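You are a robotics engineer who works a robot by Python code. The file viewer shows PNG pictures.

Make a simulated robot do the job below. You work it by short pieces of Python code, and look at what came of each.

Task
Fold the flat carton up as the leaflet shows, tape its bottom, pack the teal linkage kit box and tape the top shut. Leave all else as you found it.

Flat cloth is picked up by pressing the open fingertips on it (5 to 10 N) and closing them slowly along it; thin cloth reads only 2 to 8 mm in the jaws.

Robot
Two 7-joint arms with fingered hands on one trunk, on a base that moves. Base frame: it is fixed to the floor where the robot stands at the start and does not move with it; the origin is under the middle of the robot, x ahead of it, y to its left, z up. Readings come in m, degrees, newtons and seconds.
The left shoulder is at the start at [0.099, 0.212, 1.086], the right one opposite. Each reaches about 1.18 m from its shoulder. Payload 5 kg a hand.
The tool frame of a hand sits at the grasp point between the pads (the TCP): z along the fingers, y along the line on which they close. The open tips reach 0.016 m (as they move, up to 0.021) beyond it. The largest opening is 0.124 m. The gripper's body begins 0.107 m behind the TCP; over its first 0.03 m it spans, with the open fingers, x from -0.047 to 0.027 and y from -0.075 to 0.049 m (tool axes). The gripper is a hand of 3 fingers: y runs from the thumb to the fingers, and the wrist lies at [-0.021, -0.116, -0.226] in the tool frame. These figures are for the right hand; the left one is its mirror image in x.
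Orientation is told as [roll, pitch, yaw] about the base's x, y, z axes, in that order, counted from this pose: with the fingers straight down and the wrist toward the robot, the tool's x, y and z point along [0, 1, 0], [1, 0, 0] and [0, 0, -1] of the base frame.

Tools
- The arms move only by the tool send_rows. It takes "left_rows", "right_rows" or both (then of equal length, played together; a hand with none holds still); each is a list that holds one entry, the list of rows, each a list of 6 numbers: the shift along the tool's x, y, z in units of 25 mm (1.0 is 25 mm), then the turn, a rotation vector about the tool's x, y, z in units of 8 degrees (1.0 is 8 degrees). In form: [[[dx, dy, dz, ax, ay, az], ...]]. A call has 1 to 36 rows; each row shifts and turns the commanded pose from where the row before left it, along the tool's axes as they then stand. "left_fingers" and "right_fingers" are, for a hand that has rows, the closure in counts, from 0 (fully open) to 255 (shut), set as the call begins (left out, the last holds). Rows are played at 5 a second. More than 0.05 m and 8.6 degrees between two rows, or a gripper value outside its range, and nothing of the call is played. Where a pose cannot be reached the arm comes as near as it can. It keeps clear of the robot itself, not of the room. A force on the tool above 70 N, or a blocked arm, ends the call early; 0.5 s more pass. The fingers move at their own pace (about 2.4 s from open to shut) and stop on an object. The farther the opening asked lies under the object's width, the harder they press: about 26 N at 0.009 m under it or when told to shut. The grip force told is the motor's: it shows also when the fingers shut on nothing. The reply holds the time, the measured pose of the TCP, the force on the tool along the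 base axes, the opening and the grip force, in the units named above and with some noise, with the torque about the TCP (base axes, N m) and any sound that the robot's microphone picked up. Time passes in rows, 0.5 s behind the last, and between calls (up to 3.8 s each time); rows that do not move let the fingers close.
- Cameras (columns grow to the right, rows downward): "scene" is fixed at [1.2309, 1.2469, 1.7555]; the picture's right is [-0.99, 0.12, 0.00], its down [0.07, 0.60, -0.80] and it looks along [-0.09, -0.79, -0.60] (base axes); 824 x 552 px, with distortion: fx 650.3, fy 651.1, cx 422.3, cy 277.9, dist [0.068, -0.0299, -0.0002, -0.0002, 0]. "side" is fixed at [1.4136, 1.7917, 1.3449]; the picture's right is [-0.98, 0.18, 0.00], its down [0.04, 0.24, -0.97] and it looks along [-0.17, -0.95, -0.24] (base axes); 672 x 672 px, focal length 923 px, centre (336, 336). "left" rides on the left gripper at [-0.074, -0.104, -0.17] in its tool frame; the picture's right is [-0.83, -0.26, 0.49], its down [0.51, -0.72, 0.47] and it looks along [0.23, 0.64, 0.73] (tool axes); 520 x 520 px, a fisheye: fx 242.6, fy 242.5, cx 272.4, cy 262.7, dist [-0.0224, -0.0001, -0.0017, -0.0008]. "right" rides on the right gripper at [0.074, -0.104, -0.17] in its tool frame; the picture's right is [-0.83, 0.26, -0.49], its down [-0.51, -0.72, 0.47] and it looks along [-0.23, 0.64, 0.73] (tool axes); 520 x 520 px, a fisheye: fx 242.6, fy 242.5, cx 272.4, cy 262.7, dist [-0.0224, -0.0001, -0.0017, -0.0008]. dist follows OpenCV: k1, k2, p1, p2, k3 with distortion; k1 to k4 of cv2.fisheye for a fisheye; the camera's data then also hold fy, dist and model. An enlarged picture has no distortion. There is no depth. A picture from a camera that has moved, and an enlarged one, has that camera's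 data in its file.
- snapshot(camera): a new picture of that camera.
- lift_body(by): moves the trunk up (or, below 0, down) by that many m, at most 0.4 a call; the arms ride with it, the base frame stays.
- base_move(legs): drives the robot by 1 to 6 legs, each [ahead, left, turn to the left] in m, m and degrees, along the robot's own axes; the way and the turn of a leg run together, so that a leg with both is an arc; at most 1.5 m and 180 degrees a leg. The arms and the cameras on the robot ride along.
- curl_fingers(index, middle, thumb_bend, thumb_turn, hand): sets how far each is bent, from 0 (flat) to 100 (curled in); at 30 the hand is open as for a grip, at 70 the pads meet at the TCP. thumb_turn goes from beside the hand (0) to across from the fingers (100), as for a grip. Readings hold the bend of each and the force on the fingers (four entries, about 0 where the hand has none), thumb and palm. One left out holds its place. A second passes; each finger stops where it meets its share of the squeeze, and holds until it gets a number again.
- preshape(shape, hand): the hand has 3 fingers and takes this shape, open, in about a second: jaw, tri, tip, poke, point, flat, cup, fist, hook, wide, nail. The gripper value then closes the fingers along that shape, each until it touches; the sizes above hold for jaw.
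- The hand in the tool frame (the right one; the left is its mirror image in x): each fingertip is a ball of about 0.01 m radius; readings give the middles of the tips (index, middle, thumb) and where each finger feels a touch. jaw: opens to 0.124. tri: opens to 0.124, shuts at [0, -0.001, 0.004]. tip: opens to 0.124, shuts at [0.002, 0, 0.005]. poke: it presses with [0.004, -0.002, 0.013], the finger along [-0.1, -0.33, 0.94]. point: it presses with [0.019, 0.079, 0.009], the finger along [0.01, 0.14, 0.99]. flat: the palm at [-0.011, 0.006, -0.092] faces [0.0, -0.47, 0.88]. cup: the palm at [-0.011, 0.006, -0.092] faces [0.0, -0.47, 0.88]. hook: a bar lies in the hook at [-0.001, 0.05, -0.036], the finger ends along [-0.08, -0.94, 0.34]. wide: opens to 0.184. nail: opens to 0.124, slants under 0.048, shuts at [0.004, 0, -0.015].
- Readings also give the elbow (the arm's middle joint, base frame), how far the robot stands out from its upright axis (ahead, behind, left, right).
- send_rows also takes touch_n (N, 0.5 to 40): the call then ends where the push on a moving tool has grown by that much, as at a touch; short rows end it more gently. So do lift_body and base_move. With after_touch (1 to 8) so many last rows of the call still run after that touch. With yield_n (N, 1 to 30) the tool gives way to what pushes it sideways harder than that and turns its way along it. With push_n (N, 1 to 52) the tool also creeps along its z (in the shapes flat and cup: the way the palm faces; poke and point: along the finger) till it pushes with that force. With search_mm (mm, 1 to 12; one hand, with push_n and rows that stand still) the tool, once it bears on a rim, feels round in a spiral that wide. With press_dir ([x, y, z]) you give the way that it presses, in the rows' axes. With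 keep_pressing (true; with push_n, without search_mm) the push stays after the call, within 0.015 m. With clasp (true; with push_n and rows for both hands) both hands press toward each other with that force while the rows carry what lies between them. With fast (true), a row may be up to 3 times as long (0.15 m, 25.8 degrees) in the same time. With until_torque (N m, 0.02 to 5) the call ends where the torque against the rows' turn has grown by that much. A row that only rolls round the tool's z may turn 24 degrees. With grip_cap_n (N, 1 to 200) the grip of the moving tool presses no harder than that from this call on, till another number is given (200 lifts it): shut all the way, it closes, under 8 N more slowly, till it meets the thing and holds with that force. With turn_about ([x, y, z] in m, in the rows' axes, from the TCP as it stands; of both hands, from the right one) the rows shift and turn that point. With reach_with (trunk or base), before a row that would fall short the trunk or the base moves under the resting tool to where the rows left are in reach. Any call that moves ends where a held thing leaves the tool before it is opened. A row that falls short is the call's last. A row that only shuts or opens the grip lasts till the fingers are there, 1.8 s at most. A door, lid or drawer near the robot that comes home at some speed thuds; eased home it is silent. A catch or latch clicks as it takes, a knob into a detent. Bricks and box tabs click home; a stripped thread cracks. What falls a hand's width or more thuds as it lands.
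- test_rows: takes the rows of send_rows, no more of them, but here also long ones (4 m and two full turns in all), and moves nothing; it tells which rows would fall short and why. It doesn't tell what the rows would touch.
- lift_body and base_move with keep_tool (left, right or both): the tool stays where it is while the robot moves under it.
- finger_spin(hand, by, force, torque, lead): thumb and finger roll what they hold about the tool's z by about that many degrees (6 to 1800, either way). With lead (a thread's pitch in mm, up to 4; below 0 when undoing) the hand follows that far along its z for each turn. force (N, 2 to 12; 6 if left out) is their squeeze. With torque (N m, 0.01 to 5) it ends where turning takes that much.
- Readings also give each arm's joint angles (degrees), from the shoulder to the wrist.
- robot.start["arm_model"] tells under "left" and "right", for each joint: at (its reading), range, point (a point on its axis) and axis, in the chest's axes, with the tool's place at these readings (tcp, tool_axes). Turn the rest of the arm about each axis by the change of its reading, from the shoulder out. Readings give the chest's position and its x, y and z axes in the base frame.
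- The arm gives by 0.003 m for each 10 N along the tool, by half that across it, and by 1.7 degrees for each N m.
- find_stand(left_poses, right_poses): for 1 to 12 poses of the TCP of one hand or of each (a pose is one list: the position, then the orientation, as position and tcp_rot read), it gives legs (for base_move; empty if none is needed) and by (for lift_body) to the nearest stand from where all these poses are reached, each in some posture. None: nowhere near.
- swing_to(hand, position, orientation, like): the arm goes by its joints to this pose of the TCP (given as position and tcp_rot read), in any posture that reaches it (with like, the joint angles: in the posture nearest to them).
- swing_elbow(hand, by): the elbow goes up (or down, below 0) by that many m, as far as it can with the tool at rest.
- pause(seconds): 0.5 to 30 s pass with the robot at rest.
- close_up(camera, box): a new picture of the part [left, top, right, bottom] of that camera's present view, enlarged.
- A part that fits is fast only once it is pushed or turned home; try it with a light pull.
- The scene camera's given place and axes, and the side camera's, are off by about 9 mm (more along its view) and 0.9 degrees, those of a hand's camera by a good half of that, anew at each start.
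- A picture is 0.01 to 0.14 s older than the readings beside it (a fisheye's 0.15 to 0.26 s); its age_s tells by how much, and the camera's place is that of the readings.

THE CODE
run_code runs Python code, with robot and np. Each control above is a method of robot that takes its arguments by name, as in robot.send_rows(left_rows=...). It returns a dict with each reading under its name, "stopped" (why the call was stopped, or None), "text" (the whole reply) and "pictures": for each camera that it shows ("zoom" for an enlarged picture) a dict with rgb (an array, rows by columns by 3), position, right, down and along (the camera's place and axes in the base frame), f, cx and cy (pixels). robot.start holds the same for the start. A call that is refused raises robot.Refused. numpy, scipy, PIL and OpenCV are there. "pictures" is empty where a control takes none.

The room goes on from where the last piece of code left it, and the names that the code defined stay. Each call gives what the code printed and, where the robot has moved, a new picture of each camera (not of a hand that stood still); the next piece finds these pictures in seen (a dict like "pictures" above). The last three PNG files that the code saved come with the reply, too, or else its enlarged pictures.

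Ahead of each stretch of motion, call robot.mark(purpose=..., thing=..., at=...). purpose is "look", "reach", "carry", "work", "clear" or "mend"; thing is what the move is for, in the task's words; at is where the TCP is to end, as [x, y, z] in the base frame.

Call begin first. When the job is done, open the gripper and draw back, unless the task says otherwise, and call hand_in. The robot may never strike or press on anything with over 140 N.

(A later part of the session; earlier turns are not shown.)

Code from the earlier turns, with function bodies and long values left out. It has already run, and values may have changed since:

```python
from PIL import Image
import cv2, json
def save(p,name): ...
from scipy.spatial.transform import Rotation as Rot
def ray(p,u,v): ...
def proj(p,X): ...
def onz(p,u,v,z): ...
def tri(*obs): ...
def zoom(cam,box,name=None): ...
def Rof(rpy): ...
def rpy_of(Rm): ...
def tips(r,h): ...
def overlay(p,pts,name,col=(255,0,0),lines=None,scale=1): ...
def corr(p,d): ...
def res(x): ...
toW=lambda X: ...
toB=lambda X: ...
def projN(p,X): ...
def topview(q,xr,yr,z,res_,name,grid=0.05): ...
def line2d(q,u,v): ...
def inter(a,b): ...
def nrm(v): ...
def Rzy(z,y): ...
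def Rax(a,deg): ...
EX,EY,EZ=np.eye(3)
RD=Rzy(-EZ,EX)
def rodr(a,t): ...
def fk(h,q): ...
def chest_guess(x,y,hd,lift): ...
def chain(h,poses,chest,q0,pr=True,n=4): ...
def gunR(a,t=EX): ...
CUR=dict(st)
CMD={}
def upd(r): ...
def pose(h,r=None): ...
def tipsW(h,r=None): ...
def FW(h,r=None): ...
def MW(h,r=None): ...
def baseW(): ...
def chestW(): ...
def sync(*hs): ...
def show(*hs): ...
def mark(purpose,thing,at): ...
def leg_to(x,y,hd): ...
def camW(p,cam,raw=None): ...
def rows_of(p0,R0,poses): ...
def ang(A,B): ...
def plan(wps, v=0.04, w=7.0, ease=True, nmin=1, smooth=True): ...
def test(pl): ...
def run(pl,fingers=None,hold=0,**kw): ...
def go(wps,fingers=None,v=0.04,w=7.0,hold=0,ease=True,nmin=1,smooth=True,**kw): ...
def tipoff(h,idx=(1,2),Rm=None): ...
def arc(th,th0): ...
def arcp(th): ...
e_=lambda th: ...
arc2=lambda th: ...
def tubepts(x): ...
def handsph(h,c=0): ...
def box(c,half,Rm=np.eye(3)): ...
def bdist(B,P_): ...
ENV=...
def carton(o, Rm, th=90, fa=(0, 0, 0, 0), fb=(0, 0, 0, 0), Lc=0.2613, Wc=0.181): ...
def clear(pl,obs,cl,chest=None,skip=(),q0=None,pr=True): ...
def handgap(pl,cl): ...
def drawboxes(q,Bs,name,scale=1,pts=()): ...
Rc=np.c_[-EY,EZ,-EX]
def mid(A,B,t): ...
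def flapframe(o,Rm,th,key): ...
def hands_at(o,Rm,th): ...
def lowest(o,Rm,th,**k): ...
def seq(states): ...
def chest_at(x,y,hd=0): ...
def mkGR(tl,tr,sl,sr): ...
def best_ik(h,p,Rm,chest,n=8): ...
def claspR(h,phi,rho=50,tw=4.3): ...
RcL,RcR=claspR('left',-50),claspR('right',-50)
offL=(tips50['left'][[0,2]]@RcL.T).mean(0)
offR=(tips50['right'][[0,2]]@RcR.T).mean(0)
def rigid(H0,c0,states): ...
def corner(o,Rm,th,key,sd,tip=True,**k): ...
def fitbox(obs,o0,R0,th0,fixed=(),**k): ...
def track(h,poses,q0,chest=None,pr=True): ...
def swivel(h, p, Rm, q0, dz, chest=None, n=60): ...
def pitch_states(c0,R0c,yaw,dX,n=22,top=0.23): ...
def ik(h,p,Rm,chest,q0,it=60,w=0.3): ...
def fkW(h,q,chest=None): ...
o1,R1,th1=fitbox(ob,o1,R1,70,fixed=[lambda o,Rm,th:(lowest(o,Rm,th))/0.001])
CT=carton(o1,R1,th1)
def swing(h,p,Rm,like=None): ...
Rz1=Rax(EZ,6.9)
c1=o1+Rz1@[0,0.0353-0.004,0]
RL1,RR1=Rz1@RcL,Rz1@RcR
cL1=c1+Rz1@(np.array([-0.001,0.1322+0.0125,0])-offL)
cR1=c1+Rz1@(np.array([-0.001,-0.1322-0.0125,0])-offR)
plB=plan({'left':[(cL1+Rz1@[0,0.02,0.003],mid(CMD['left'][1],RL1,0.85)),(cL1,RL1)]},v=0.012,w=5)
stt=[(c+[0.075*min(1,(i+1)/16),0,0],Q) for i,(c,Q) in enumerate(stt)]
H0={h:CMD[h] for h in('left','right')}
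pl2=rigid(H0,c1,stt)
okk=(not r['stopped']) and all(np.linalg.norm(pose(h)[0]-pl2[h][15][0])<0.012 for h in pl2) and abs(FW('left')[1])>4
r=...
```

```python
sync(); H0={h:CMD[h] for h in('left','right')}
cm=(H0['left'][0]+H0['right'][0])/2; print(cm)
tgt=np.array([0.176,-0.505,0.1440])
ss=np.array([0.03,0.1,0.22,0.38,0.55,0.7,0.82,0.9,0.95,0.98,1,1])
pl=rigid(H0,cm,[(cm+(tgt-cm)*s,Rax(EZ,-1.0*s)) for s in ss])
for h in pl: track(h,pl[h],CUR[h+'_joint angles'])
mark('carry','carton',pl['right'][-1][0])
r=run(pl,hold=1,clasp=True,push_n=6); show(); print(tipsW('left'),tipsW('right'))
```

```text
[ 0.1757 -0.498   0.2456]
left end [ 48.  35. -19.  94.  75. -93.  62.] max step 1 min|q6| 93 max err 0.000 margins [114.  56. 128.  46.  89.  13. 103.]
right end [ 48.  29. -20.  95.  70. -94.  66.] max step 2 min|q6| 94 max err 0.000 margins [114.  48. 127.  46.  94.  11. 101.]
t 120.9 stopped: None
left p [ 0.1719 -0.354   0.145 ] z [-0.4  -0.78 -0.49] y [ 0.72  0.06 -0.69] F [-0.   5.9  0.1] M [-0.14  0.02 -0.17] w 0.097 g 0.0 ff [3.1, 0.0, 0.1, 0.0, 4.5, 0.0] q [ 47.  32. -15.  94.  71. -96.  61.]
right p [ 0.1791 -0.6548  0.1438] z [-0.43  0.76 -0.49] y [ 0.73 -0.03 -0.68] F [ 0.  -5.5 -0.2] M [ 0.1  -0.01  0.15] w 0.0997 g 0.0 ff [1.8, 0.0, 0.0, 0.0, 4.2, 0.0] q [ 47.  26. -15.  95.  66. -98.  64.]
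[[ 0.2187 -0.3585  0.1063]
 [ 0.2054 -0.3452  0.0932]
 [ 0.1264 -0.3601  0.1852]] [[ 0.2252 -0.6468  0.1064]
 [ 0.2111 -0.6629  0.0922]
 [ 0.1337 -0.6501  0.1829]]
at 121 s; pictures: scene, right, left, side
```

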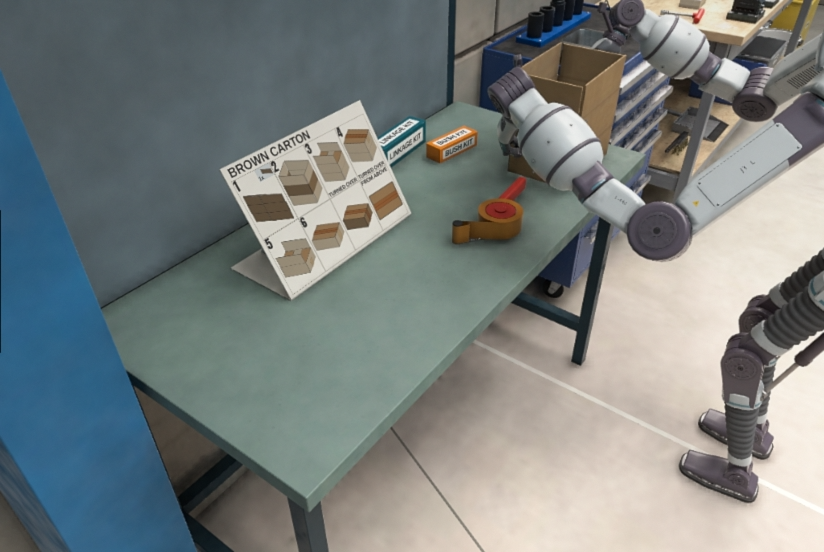

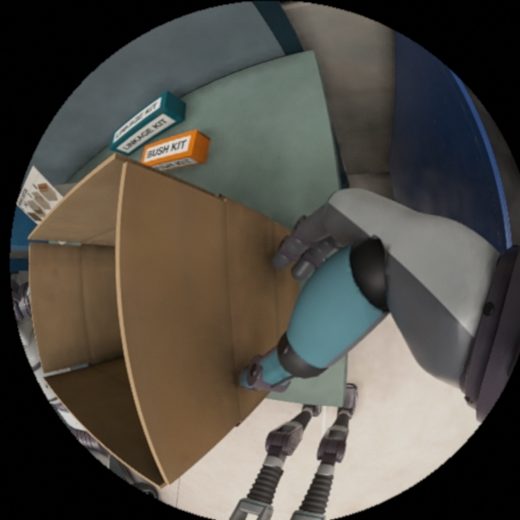

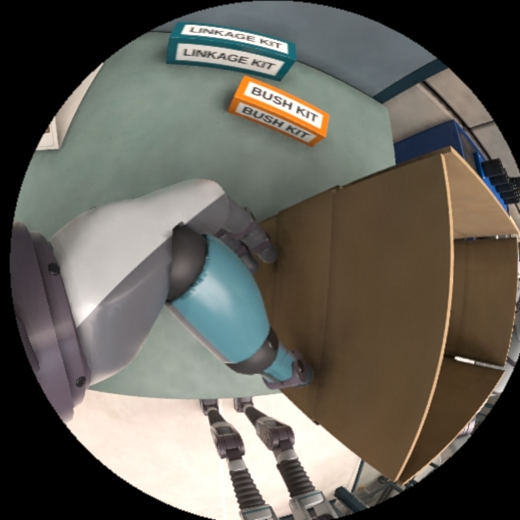

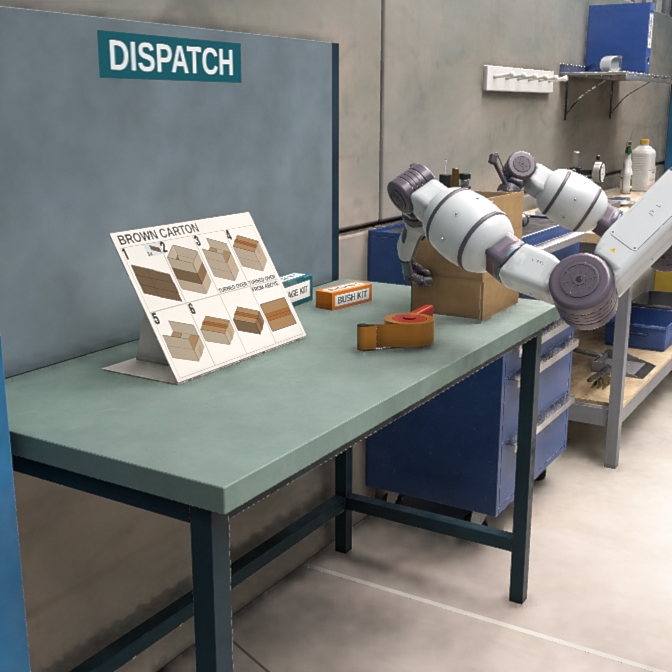

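```python
sync()
o2=np.array([0.1755,-0.5044,0.1425]); Rz2=Rax(EZ,1.35); R2c=Rz2@Rax(EY,90)@Rc; print(R2c)
tips80={'right':np.array([[.0085,.053,.005],[-.016,.053,.005],[0,-.053,.0035]])}; tips80['left']=tips80['right']*[-1,1,1]
def fold_pose(h,o,Rz,beta,rho,r=0.057,gap=0.0,tp=tips80,zh=0.0483,half=0.13065,tw=4.3,dx=-0.003):
    sg=1 if h=='right' else -1; inw=Rz@EY*sg; hinge=o-inw*half+EZ*zh+Rz@EX*dx
    b=np.radians(beta); u=EZ*np.cos(b)+inw*np.sin(b); n=-inw*np.cos(b)+EZ*np.sin(b)
    Rm=Rz@claspR(h,0,rho,tw); t=tp[h]@Rm.T
    return hinge+u*(r-(t[[0,2]]@u).mean())+n*(0.0125+gap-(t@n).min()),Rm
F0={h:fold_pose(h,o2,Rz2,0,50,gap=0.018) for h in('left','right')}
pl=plan({h:[(CMD[h][0]+Rz2@EY*(0.02 if h=='left' else -0.02)+[0,0,0.005],CMD[h][1]),F0[h]] for h in F0},v=0.02,w=6)
for h in pl: track(h,pl[h],CUR[h+'_joint angles'])
mark('reach','short bottom flaps',F0['right'][0])
run(pl,fingers={'left':80,'right':80},hold=1); show(); print(CUR['right_fingertips'],tipsW('left'),tipsW('right'))
za=zoom('scene',[480,20,660,200],'a.png')
```

```text
[[ 0.0236  0.9997 -0.    ]
 [-0.9997  0.0236 -0.    ]
 [ 0.      0.      1.    ]]
left end [ 37.  37.  -5. 114.  65. -72.  48.] max step 4 min|q6| 72 max err 0.000 margins [103.  55. 132.  30.  91.  19. 111.]
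right end [ 39.  31.  -8. 116.  59. -74.  51.] max step 3 min|q6| 74 max err 0.000 margins [105.  49. 132.  28.  96.  17. 108.]
t 123.6 stopped: None
left p [ 0.1693 -0.3375  0.2468] z [ 0.02 -0.77 -0.64] y [ 1.    0.08 -0.05] F [0.4 0.3 0.2] M [-0.01  0.01 -0.02] w 0.0866 g 0.1 ff [0.0, 0.1, 0.0, 0.0, 0.0, 0.0] q [ 36.  34.  -4. 114.  64. -74.  47.]
right p [ 0.1759 -0.6677  0.2501] z [-0.01  0.77 -0.64] y [ 1.   -0.03 -0.06] F [-0.3  0.  -0.1] M [ 0.01  0.01 -0.02] w 0.0874 g 0.1 ff [0.0, 0.1, 0.1, 0.1, 0.1, 0.0] q [ 39.  29.  -7. 116.  57. -76.  50.]
[[0.0086, 0.0524, 0.0051], [-0.0159, 0.0511, 0.0052], [0.0001, -0.0534, 0.0038]] [[ 0.2223 -0.3422  0.2466]
 [ 0.2208 -0.3273  0.2288]
 [ 0.1158 -0.3447  0.247 ]] [[ 0.2287 -0.6597  0.2504]
 [ 0.2259 -0.6754  0.2317]
 [ 0.1226 -0.6632  0.2507]]
at 124 s; pictures: scene, right, left, side, a.png
```

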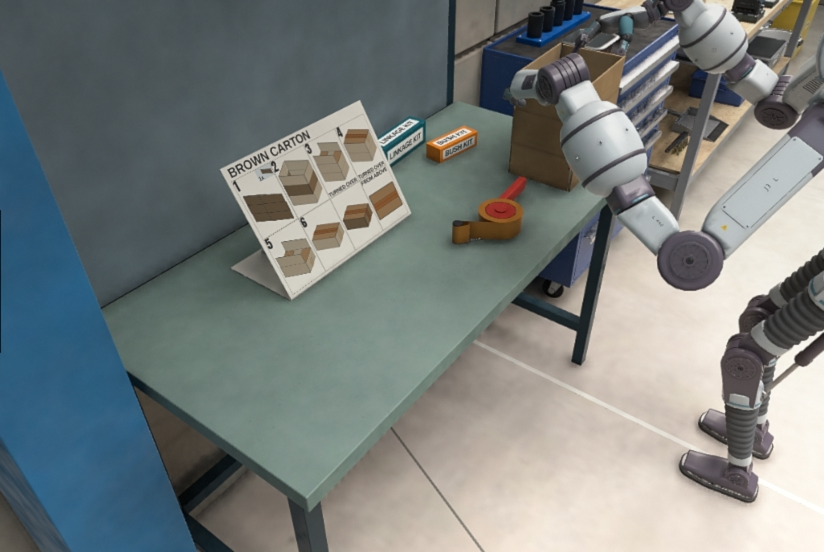

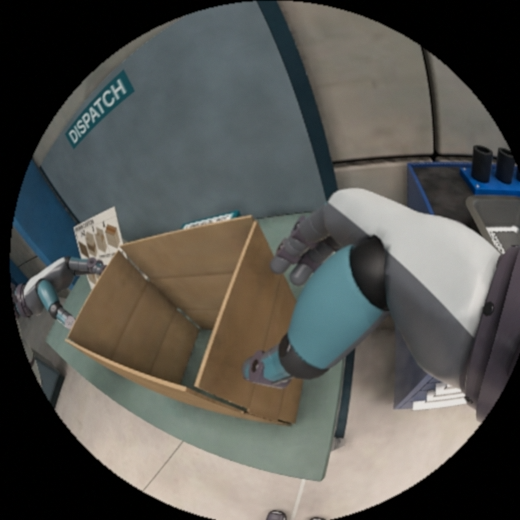

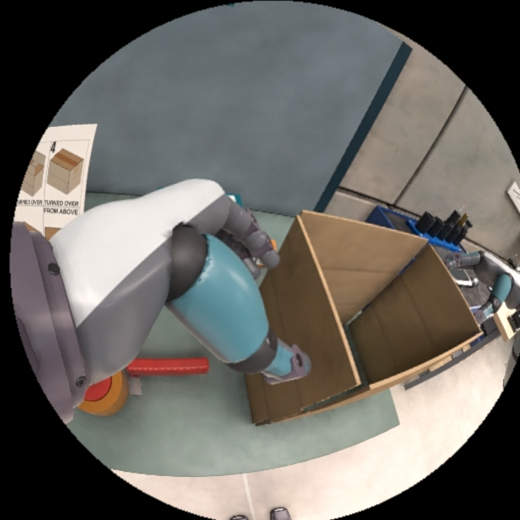

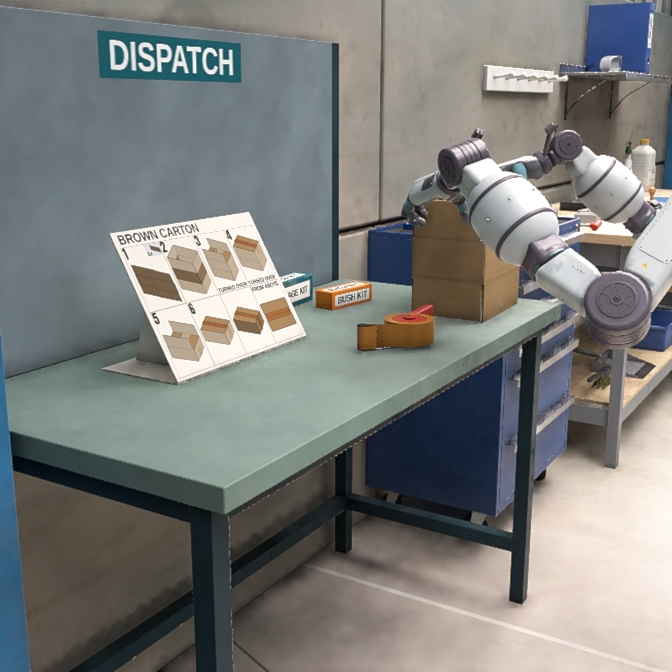

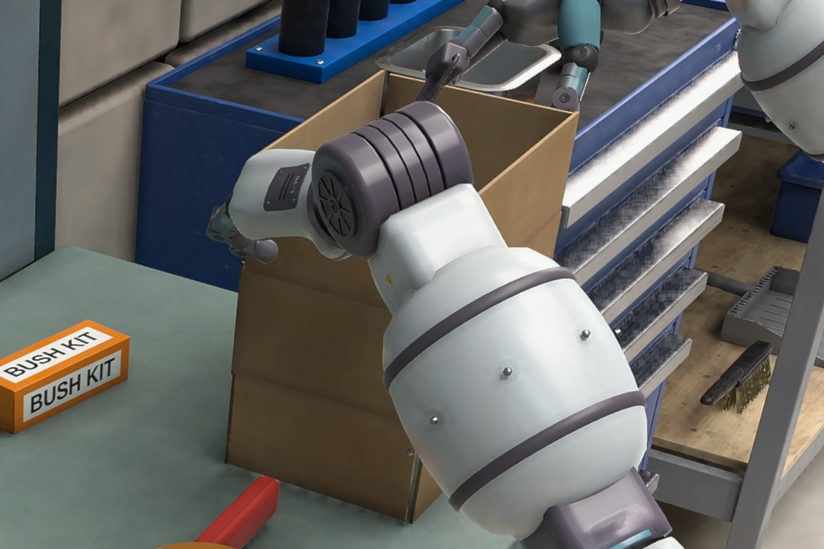

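```python
qr,ql=camW(seen['right'],'right'),camW(seen['left'],'left')
ob=[(qr,'a+y',1,(251,215)),(qr,'a+y',-1,(122,246)),(qr,'a-y',1,(195,390)),(qr,'a-y',-1,(67,340)),(qr,'a+x',1,(254,220)),(qr,'a+x',-1,(197,386)),
(ql,'a+y',-1,(303,210)),(ql,'a+y',1,(427,238)),(ql,'a-y',-1,(362,388)),(ql,'a-y',1,(481,336)),(ql,'a-x',1,(299,215)),(ql,'a-x',-1,(359,385))]
up=lambda z:(lambda o,Rm,th:np.r_[(o[2]-z)/0.001,Rm[:2,2]/0.005])
o3,R3c,th3=fitbox(ob,o2,R2c,85,fixed=[up(0.1425)]); print(o3,th3,np.degrees(Rot.from_matrix(R3c@R2c.T).as_rotvec()))
CT=carton(o3,R3c,th3)
drawboxes(qr,CT.values(),'a.png',scale=2); drawboxes(ql,CT.values(),'b.png',scale=2)
```

```text
fit max px 6.8
[ 0.1821 -0.5062  0.1357] 88.57679344348693 [-0.0534 -1.6667  0.8681]
at 124 s; pictures: a.png, b.png
```

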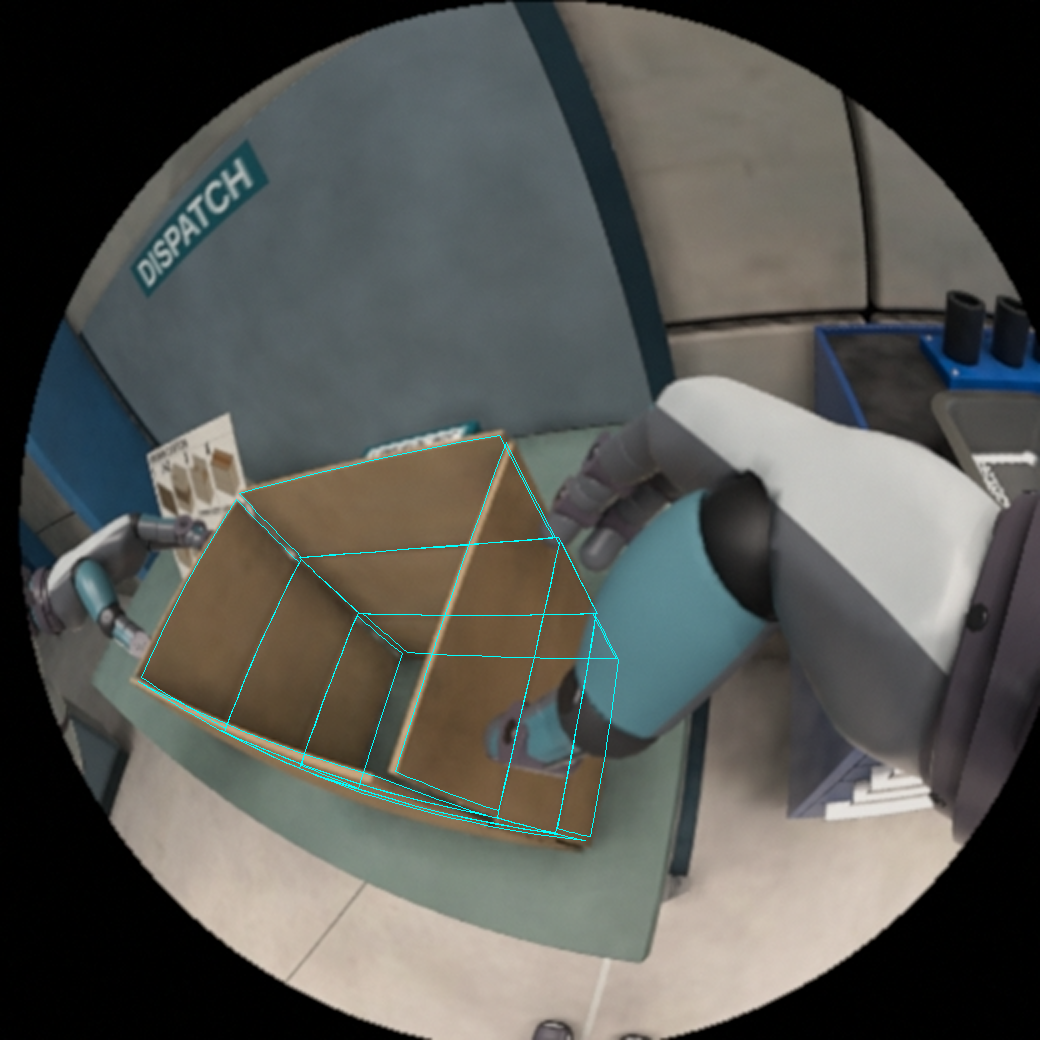

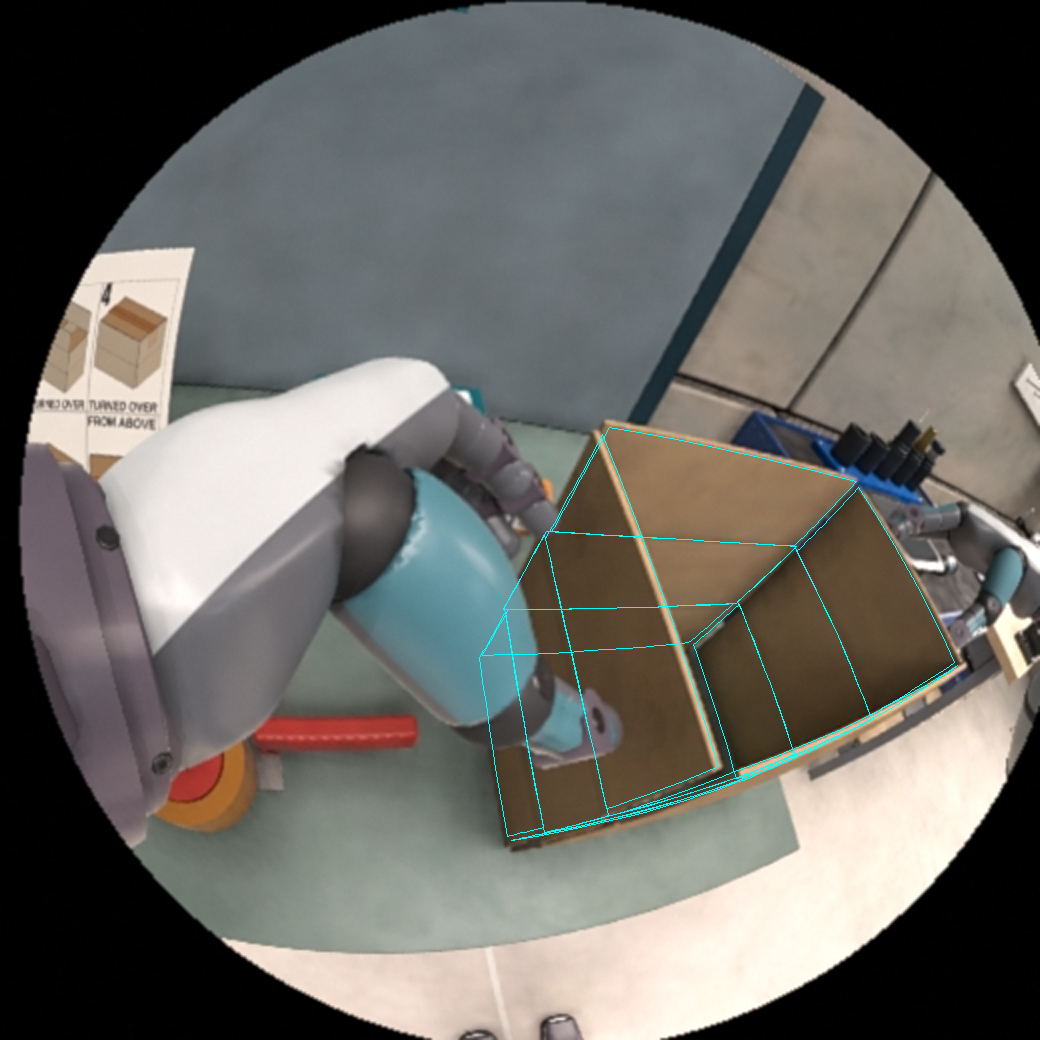

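```python
ob[2]=(qr,'a-y',1,(186,390)); ob[8]=(ql,'a-y',-1,(369,388))
up=lambda z:(lambda o,Rm,th:np.r_[(o[2]-z)/0.0002,Rm[:2,2]/0.001])
o3,R3c,th3=fitbox(ob,o2,R2c,85,fixed=[up(0.1425)]); print(o3,th3,np.degrees(Rot.from_matrix(R3c@R2c.T).as_rotvec()))
betas=[0,4,10,17,25,34,43,52,61,70,79,88,97,106,114,121,125]
def rho_of(b): return 50-30*min(1,b/110)
oF=np.array([0.1765,-0.505,0.1425]); RzF=Rax(EZ,1.5)
pl={h:[fold_pose(h,oF,RzF,0,50,gap=g) for g in(0.012,0.005)]+[fold_pose(h,oF,RzF,b,rho_of(b)) for b in betas] for h in('left','right')}
RF=RzF@Rax(EY,90)@Rc
def obsF(i):
    b=([0,0]+betas)[i]; return carton(oF,RF,90,fa=(b,b,0,0))
clear(pl,obsF,{'left':80,'right':80},chest=False); print(handgap(pl,{'left':80,'right':80}))
for h in pl: track(h,pl[h],CUR[h+'_joint angles'])
print(pl['left'][-1][0],pl['right'][-1][0])
```

```text
fit max px 7.3
[ 0.1765 -0.5057  0.1411] 88.35753125068898 [-0.0177 -0.1301  0.8443]
left [((0.001, 18, 23), 'a-x'), ((0.009, 18, 4), 'a+y'), ((0.009, 18, 27), 'a-y'), ((0.018, 18, 20), 'w+y'), ((0.021, 18, 32), 'w-y')] margin None maxerr None [ 36.  34.  -4. 114.  64. -74.  47.]
right [((0.001, 18, 23), 'a+x'), ((0.009, 18, 4), 'a+y'), ((0.009, 18, 27), 'a-y'), ((0.018, 18, 20), 'w+y'), ((0.021, 18, 32), 'w-y')] margin None maxerr None [ 39.  29.  -7. 116.  57. -76.  50.]
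(0.064, 18)
left end [ 50.  33. -31. 118.  36. -87.  56.] max step 2 min|q6| 74 max err 0.000 margins [103.  56. 116.  25. 100.  27. 116.]
right end [ 52.  27. -34. 117.  32. -90.  58.] max step 2 min|q6| 76 max err 0.000 margins [105.  50. 113.  26. 106.  24. 114.]
[ 0.1717 -0.4345  0.1875] [ 0.1753 -0.5757  0.1875]
at 124 s; pictures: none, as the robot has not moved
```

```python
sync()
mark('work','short bottom flaps',pl['right'][-1][0])
r=run({h:pl[h][:11] for h in pl},touch_n=9); show()
```

```text
t 127.2 stopped: None
left p [ 0.17   -0.4101  0.2339] z [ 0.02 -0.55 -0.84] y [ 0.99  0.09 -0.04] F [0.6 2.  2.7] M [-0.04 -0.04 -0.05] w 0.0833 g 0.1 ff [2.0, 0.1, 0.1, 0.0, 1.6, 0.0] q [ 46.  33. -18. 119.  47. -83.  54.]
right p [ 0.1773 -0.6015  0.2323] z [-0.01  0.55 -0.83] y [ 1.   -0.04 -0.04] F [ 0.  -4.4  3.2] M [-0.01 -0.01 -0.08] w 0.0849 g 0.1 ff [1.5, 1.1, 0.0, 0.1, 1.7, 0.1] q [ 47.  27. -22. 118.  41. -86.  56.]
at 127 s; pictures: scene, right, left, side
```

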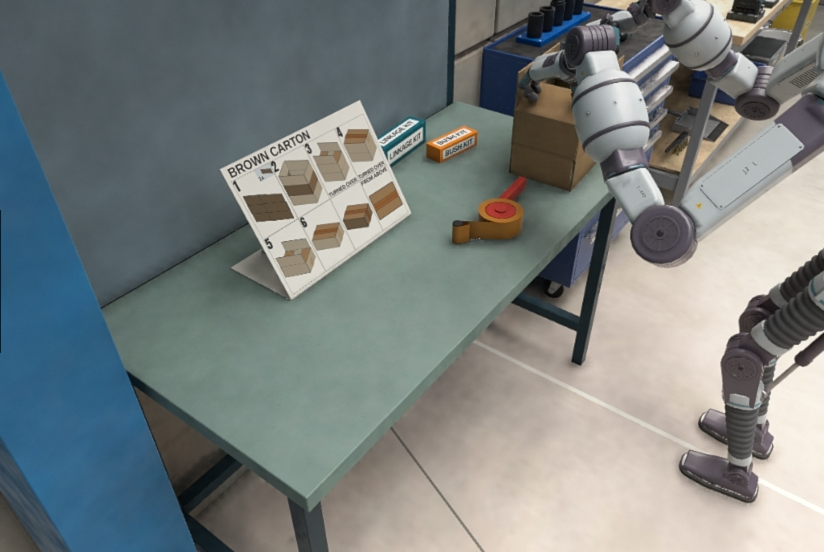

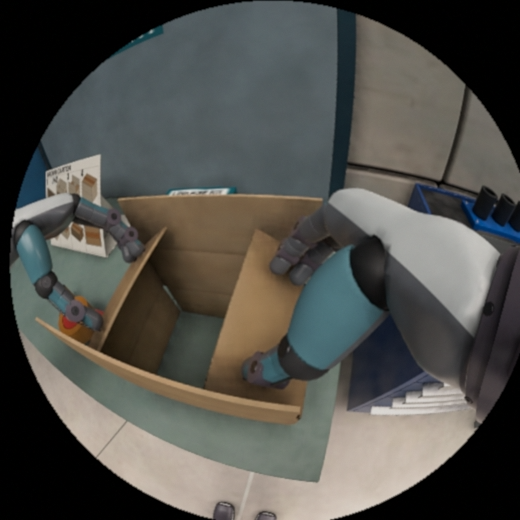

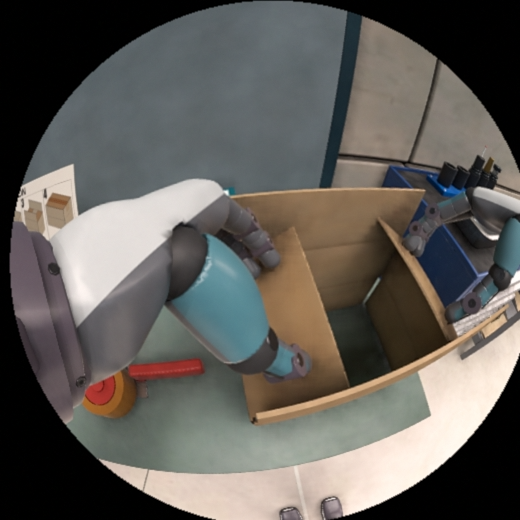

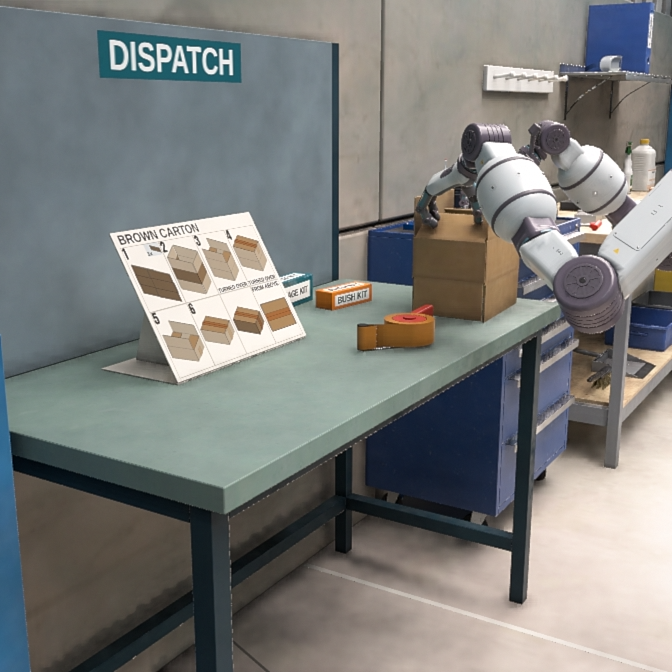

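```python
r=run({h:pl[h][11:] for h in pl},hold=1,touch_n=9); show()
if not r['stopped']:
    back={h:[fold_pose(h,oF,RzF,b,20) for b in(120,108,94,80)] for h in pl}
    for h in back:
        p,Rm=back[h][-1]; sg=1 if h=='left' else -1
        back[h]+=[(p+[0,sg*0.004,0.014],Rm),(p+[0,sg*0.010,0.03],Rm),(p+[0,sg*0.014,0.04],Rm)]
    mark('clear','short bottom flaps',back['right'][-1][0])
    run(back,hold=2); show()
```

```text
t 130.0 stopped: None
left p [ 0.17   -0.4359  0.1905] z [ 0.02 -0.34 -0.94] y [ 1.    0.1  -0.02] F [ 0.9 -1.   3.2] M [ 0.07 -0.23 -0.05] w 0.085 g 0.1 ff [0.0, 3.9, 0.0, 0.0, 0.0, 0.0] q [ 49.  31. -29. 118.  34. -89.  54.]
right p [ 0.1765 -0.5747  0.1898] z [-0.    0.34 -0.94] y [ 1.   -0.04 -0.02] F [-0.4 -0.1  3.8] M [-0.07 -0.15  0.03] w 0.083 g 0.1 ff [0.0, 3.9, 0.1, 0.0, 0.0, 0.0] q [ 51.  25. -32. 117.  30. -91.  55.]
t 132.1 stopped: None
left p [ 0.1698 -0.4091  0.2588] z [ 0.01 -0.34 -0.94] y [ 0.99  0.1  -0.03] F [-0.4 -0.1  0.9] M [ 0.03 -0.02  0.  ] w 0.0847 g 0.1 ff [0.0, 0.0, 0.1, 0.0, 0.0, 0.1] q [ 54.  32. -25. 119.  41. -95.  54.]
right p [ 0.1755 -0.6023  0.2591] z [-0.01  0.34 -0.94] y [ 1.   -0.05 -0.03] F [0.9 0.3 0.5] M [ 0.02 -0.04  0.02] w 0.0834 g 0.1 ff [0.0, 0.0, 0.0, 0.1, 0.0, 0.0] q [ 56.  26. -28. 118.  36. -98.  55.]
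at 132 s; pictures: scene, right, left, side
```

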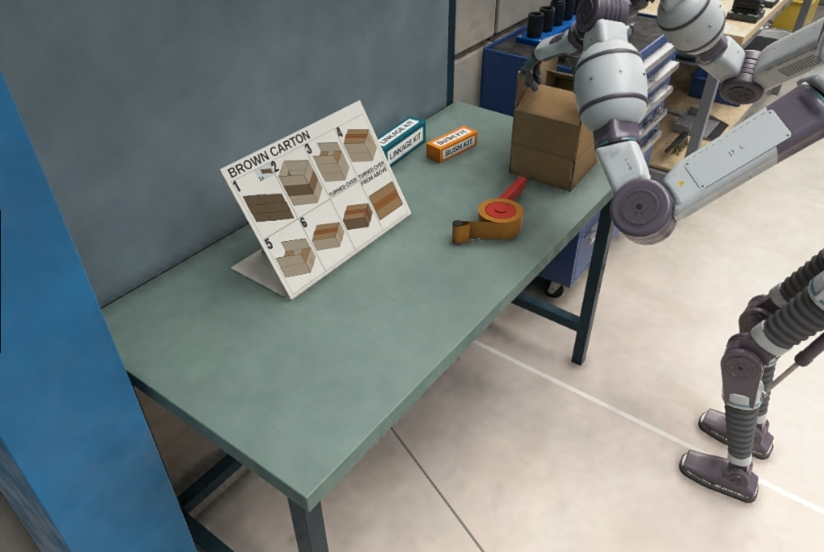

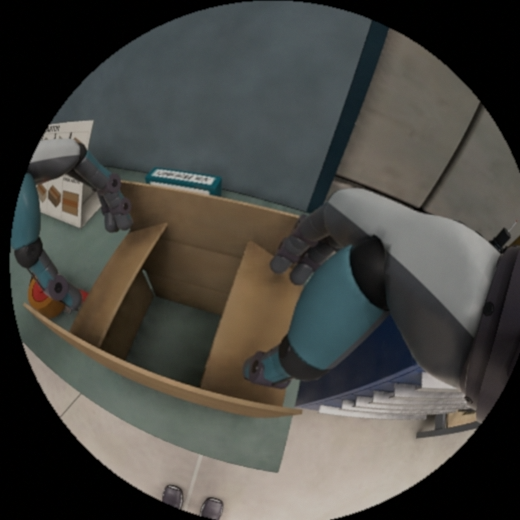

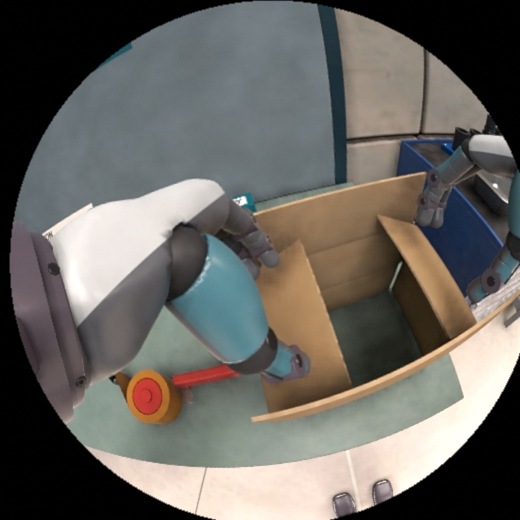

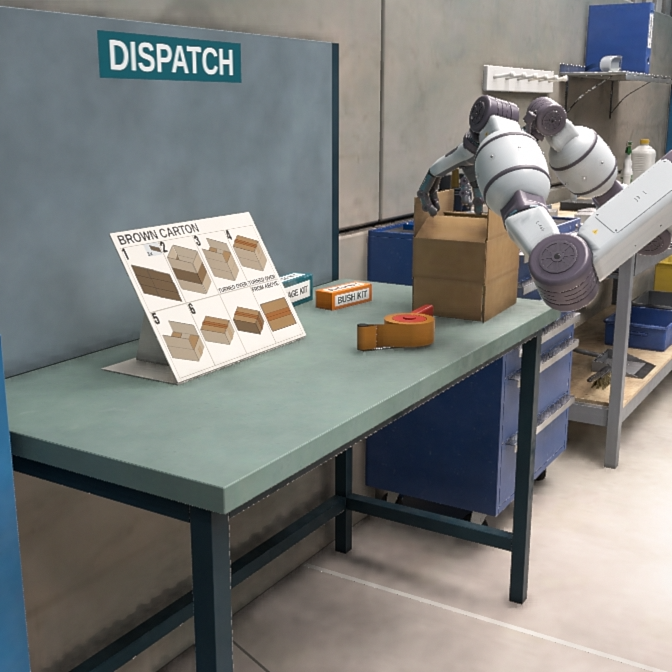

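```python
qr,ql=camW(seen['right'],'right'),camW(seen['left'],'left')
def up2(p,name,box=None,s=2):
    im=p['rgb'] if box is None else p['rgb'][box[1]:box[3],box[0]:box[2]]
    Image.fromarray(cv2.resize(im,None,fx=s,fy=s,interpolation=cv2.INTER_CUBIC)).save(name)
for nm,a,b in[('left flap far',(167,224),(300,240)),('right flap far',(249,241),(377,215)),('near long left',(26,305),(252,419))]:
    print(nm,tri((qr,*a),(ql,*b)))
za=zoom('side',[400,170,540,330],'a.png')
qa=camW(za,'side')
drawboxes(qa,carton(oF,RF,90,fa=(60,60,0,0)).values(),'b.png')
drawboxes(ql,carton(oF,RF,90,fa=(60,60,0,0)).values(),'c.png',scale=2)
```

```text
left flap far (array([ 0.2665, -0.4489,  0.2266]), [0.0013, 0.0013])
right flap far (array([ 0.2775, -0.5582,  0.2262]), [0.001, 0.001])
near long left (array([ 0.0801, -0.3761,  0.2749]), [0.0011, 0.0011])
at 132 s; pictures: a.png, b.png, c.png
```

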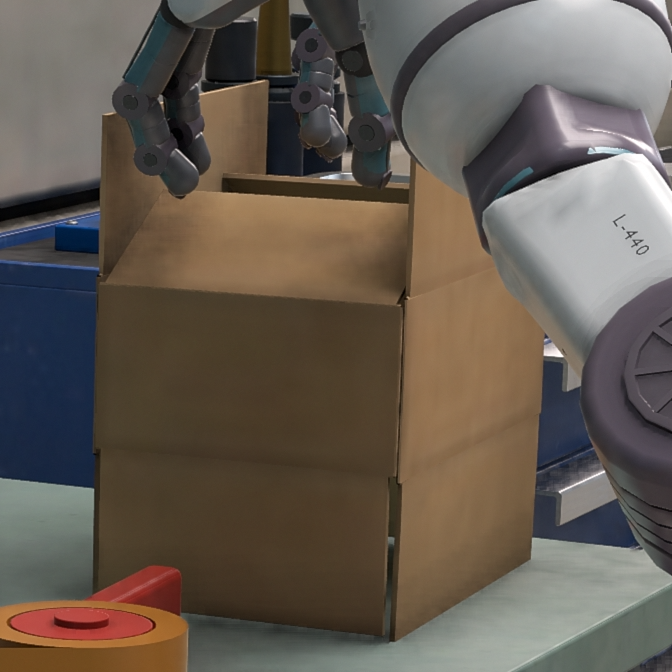

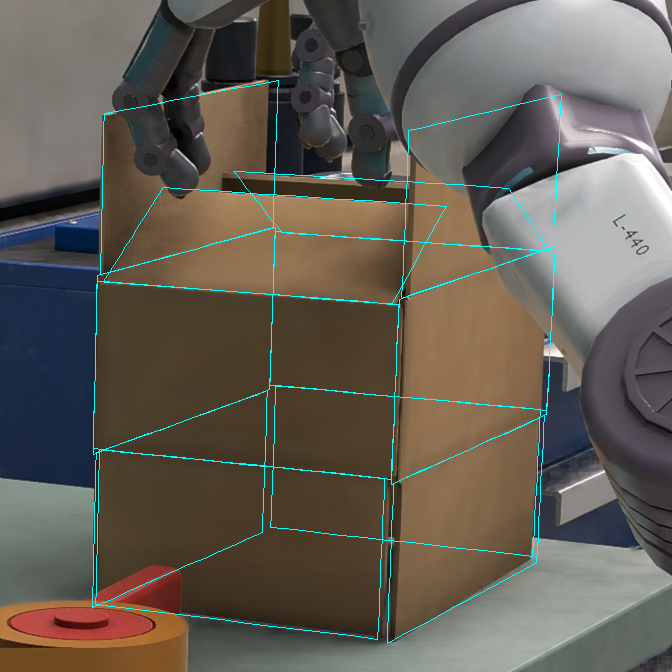

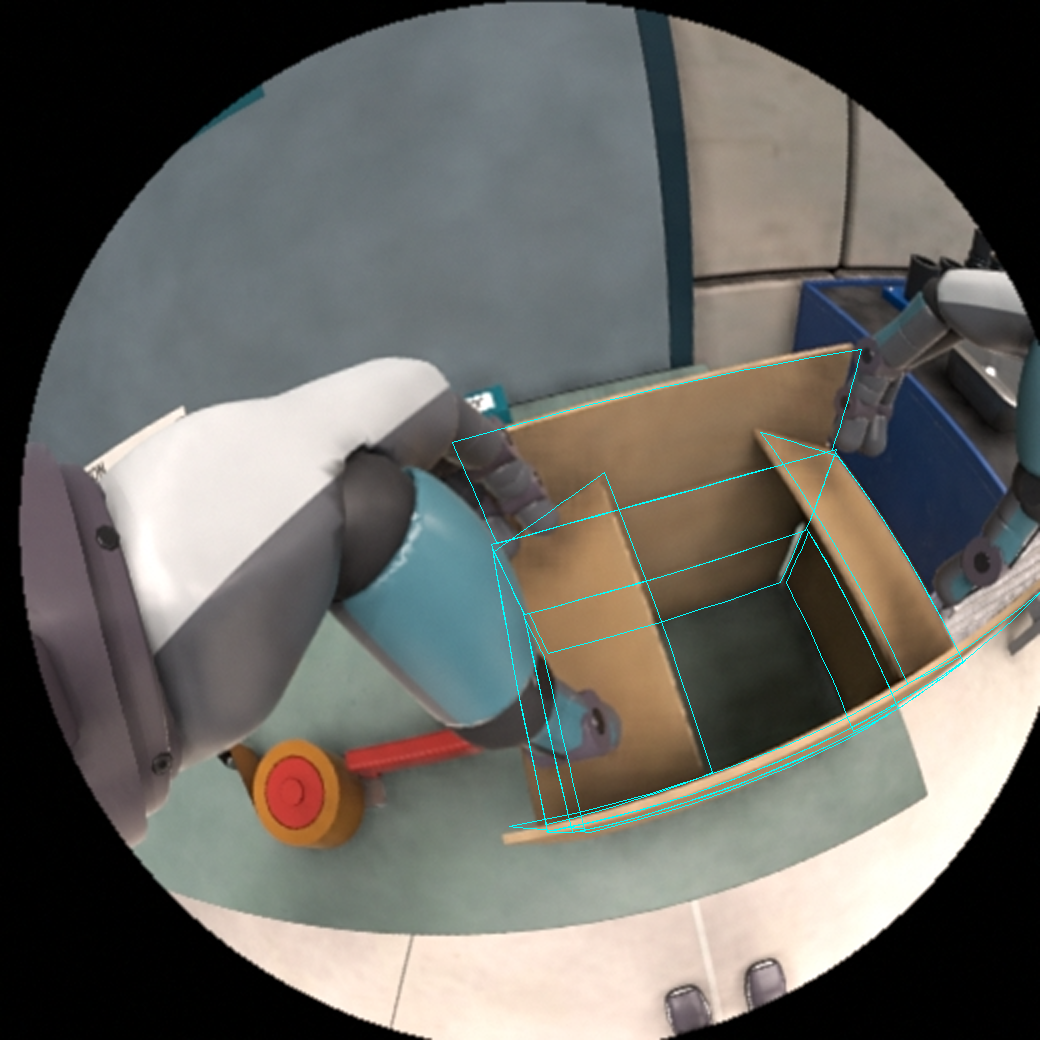

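```python
print(chestW(),baseW(),CUR['trunk travel left (down, up)'])
for q4 in(2,20,35,130,135,140,144):
    q=np.array(CUR['left_joint angles']); q[3]=q4; pts=fk('left',q)[2]; print(q4,np.linalg.norm(pts[5]-pts[1]).round(3),end='; ')
print()
GU,GV=0.19,0.042
def gunpose(rp,a,t):
    Rm,u,v=gunR(a,t); return np.array(rp)+GU*u+GV*v,Rm
def stroke(c,yaw,ztop):
    t=Rax(EZ,yaw)@EX; c=np.array([c[0],c[1],0.]); e=0.1322+0.012; P_=[]
    for s,z,a in[(-e-0.02,ztop-0.055,82),(-e,ztop-0.055,82),(-e,ztop,80),(-0.13,ztop+0.012,78),(-0.06,ztop+0.012,72),(0,ztop+0.012,68),(0.06,ztop+0.012,55),(0.13,ztop+0.012,42),(e,ztop,38),(e,ztop-0.055,38),(e+0.01,ztop-0.06,65)]:
        P_.append(gunpose(c+t*s+EZ*z,a,t))
    return P_
def dense(P_,n=3):
    out=[]
    for (a,A),(b,B) in zip(P_[:-1],P_[1:]):
        out+=[(a+(b-a)*s,mid(A,B,s)) for s in np.linspace(0,1,n+1)[1:]]
    return out
for (bx,by,bh),c,yaw in[((-0.505,-0.546,1.2),(0.19,-0.52),0),((-0.505,-0.546,1.2),(0.19,-0.52),15),((-0.505,-0.546,1.2),(0.21,-0.52),15),((-0.47,-0.35,0),(0.18,-0.52),0),((-0.47,-0.35,0),(0.2,-0.52),15)]:
    chs=chest_at(bx,by,bh); print((bx,by),c,yaw)
    qp=ik('left',np.array([0.165,-0.2,0.02]),RD,chs,CUR['left_joint angles'],it=40,w=0.1)[0]
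    for zt in(0.197,0.106):
        P_=stroke(c,yaw,zt); pre=dense([(np.array([0.165,-0.2,0.02]),RD),(np.array([0.12,-0.25,0.25]),mid(RD,P_[0][1],0.3)),P_[0]],8)
        q0=track('left',pre,qp,chs,pr=False)[-1]; Q=track('left',dense(P_),q0,chs); print('   q4',Q[:,3].min().round(),Q[:,3].max().round(),'start',np.round(q0))
```

```text
(array([-0.4901, -0.5459,  0.4947]), array([[ 0.963 , -0.0191,  0.2686],
       [ 0.0184,  0.9998,  0.0052],
       [-0.2687, -0.0001,  0.9632]])) (np.float64(-0.5052734107244802), np.float64(-0.5463937399109103), np.float64(1.1604449759621431)) [-0.523, 0.04]
2 0.921; 20 0.919; 35 0.899; 130 0.455; 135 0.42; 140 0.384; 144 0.354; 
(-0.505, -0.546) (0.19, -0.52) 0
left end [ 60.  14. -16.  78.  74. -59.  66.] max step 10 min|q6| 53 max err 0.000 margins [ 86.  34. 127.   7.  90.  41.  84.]
   q4 54.0 137.0 start [ 19.  23.  -7. 137.  64. -53.  74.]
left end [ 55.  13. -15.  73.  76. -56.  56.] max step 11 min|q6| 46 max err 0.000 margins [ 78.  32. 128.  12.  88.  45.  92.]
   q4 47.0 132.0 start [ 11.  22.  -8. 131.  70. -46.  59.]
(-0.505, -0.546) (0.19, -0.52) 15
left end [ 52.  12.  -8.  90.  55. -58.  79.] max step 8 min|q6| 54 max err 0.000 margins [ 82.  33. 133.   1. 107.  40.  74.]
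   q4 71.0 143.0 start [ 16.  12. -15. 143.  31. -55.  88.]
left end [ 47.  10.  -7.  86.  58. -53.  70.] max step 8 min|q6| 42 max err 0.000 margins [ 73.  33. 133.   6. 105.  45.  81.]
   q4 66.0 138.0 start [  7.  11. -14. 137.  37. -43.  75.]
(-0.505, -0.546) (0.21, -0.52) 15
left end [ 54.  11.  -8.  86.  55. -57.  78.] max step 9 min|q6| 54 max err 0.000 margins [ 85.  33. 133.   4. 106.  41.  75.]
   q4 66.0 140.0 start [ 18.  12. -15. 141.  32. -55.  87.]
left end [ 49.  10.  -8.  82.  59. -52.  69.] max step 9 min|q6| 43 max err 0.000 margins [ 76.  32. 133.   8. 105.  47.  82.]
   q4 61.0 136.0 start [  9.  11. -14. 134.  37. -43.  75.]
(-0.47, -0.35) (0.18, -0.52) 0
left end [ 56.   0. -19.  85.  53. -57.  78.] max step 9 min|q6| 56 max err 0.000 margins [ 86.  20. 118.   5. 108.  42.  76.]
   q4 64.0 139.0 start [ 19.   4. -29. 139.  30. -57.  83.]
left end [ 51.   0. -20.  80.  57. -51.  69.] max step 9 min|q6| 45 max err 0.000 margins [ 78.  20. 118.  10. 106.  47.  83.]
   q4 59.0 134.0 start [ 11.   8. -29. 133.  35. -45.  73.]
(-0.47, -0.35) (0.2, -0.52) 15
left end [ 51.  -1. -17.  93.  35. -55.  91.] max step 7 min|q6| 55 max err 0.000 margins [ 84.  16. 109.   7. 123.  42.  67.]
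   q4 76.0 137.0 start [ 18.  -3. -39. 137.  -1. -55.  96.]
left end [ 46.   0. -18.  89.  38. -47.  85.] max step 7 min|q6| 41 max err 0.000 margins [ 76.  18. 111.  11. 120.  49.  71.]
   q4 72.0 133.0 start [  9.  -1. -37. 130.   2. -41.  89.]
at 132 s; pictures: none, as the robot has not moved
```

```python
sync()
oN=np.array([0.1765,-0.5045,0.1425]); RzN=Rax(EZ,2.3); RN=RzN@Rax(EY,90)@Rc
CT=carton(oN,RN,90,fa=(62,62,0,0))
pin=oN+RzN@[-0.0905,0,0]; pin[2]=0.257; Rpin=RzN@RD
pL0=CMD['left'][0]; pR0=CMD['right'][0]
RLw=claspR('left',0,50)
pl=plan({'right':[(pR0+[-0.005,0.02,0.05],mid(CMD['right'][1],Rpin,0.4)),(pin+[0,0,0.058],Rpin),(pin,Rpin)],
         'left':[(pL0+[0.0,0.045,0.01],mid(CMD['left'][1],RLw,0.3)),([0.2,-0.31,0.27],RLw),([0.24,-0.30,0.26],RLw)]},v=0.02,w=6)
clear(pl,{**ENV,**CT},{'left':80,'right':110},chest=False); print(handgap(pl,{'left':80,'right':110}))
Q={h:track(h,pl[h],CUR[h+'_joint angles']) for h in pl}
oT=np.array([0.205,-0.52,0.1425])
ss=np.linspace(0,1,19)[1:]; ss=ss*ss*(3-2*ss)*0.6+0.4*ss
stY=[(oN+(oT-oN)*s+EZ*0.004*min(1,8*s,8*(1-s)),Rax(EZ,(90+1-2.3)*s)) for s in ss]
plY=rigid({'right':(pin,Rpin)},oN,stY); track('right',plY['right'],Q['right'][-1])
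clear({'left':[pl['left'][-1]]*18},lambda i:carton(stY[i][0],stY[i][1]@RN,90,fa=(62,62,0,0)),{'left':80},chest=False)
test({'right':pl['right']+plY['right']})
```

```text
right [((0.015, 5, 33), 'a-y'), ((0.022, 0, 7), 'a+y'), ((0.029, 13, 23), 'a+x'), ((0.035, 13, 11), 'a-x'), ((0.057, 0, 23), 'w+x')] margin None maxerr None [ 56.  26. -28. 118.  36. -98.  55.]
left [((0.014, 0, 7), 'a+y'), ((0.016, 0, 30), 'a-y'), ((0.03, 0, 11), 'a-x'), ((0.049, 0, 23), 'w-x'), ((0.058, 0, 23), 'w+y')] margin None maxerr None [ 54.  32. -25. 119.  41. -95.  54.]
(0.121, 0)
right end [  77.   26.  -61.  125.   37. -109.   72.] max step 6 min|q6| 99 max err 0.000 margins [ 90.  45.  86.  19. 124.   0. 100.]
left end [ 46.  35.  -6. 101.  69. -74.  39.] max step 3 min|q6| 74 max err 0.000 margins [108.  56. 123.  25.  95.  21. 118.]
right end [ 83.  36. -56.  91.  96. -81. -42.] max step 9 min|q6| 73 max err 0.000 margins [ 87.  51.  86.  19.  68.   8. 102.]
left [((0.038, 6, 33), 'a+y'), ((0.067, 6, 33), 'w+y'), ((0.069, 6, 33), 'w-x'), ((0.07, 6, 33), 'a-x'), ((0.122, 17, 11), 'a+x')] margin None maxerr None [ 54.  32. -25. 119.  41. -95.  54.]
32 rows: every row is in reach
at 132 s; pictures: scene, side
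```

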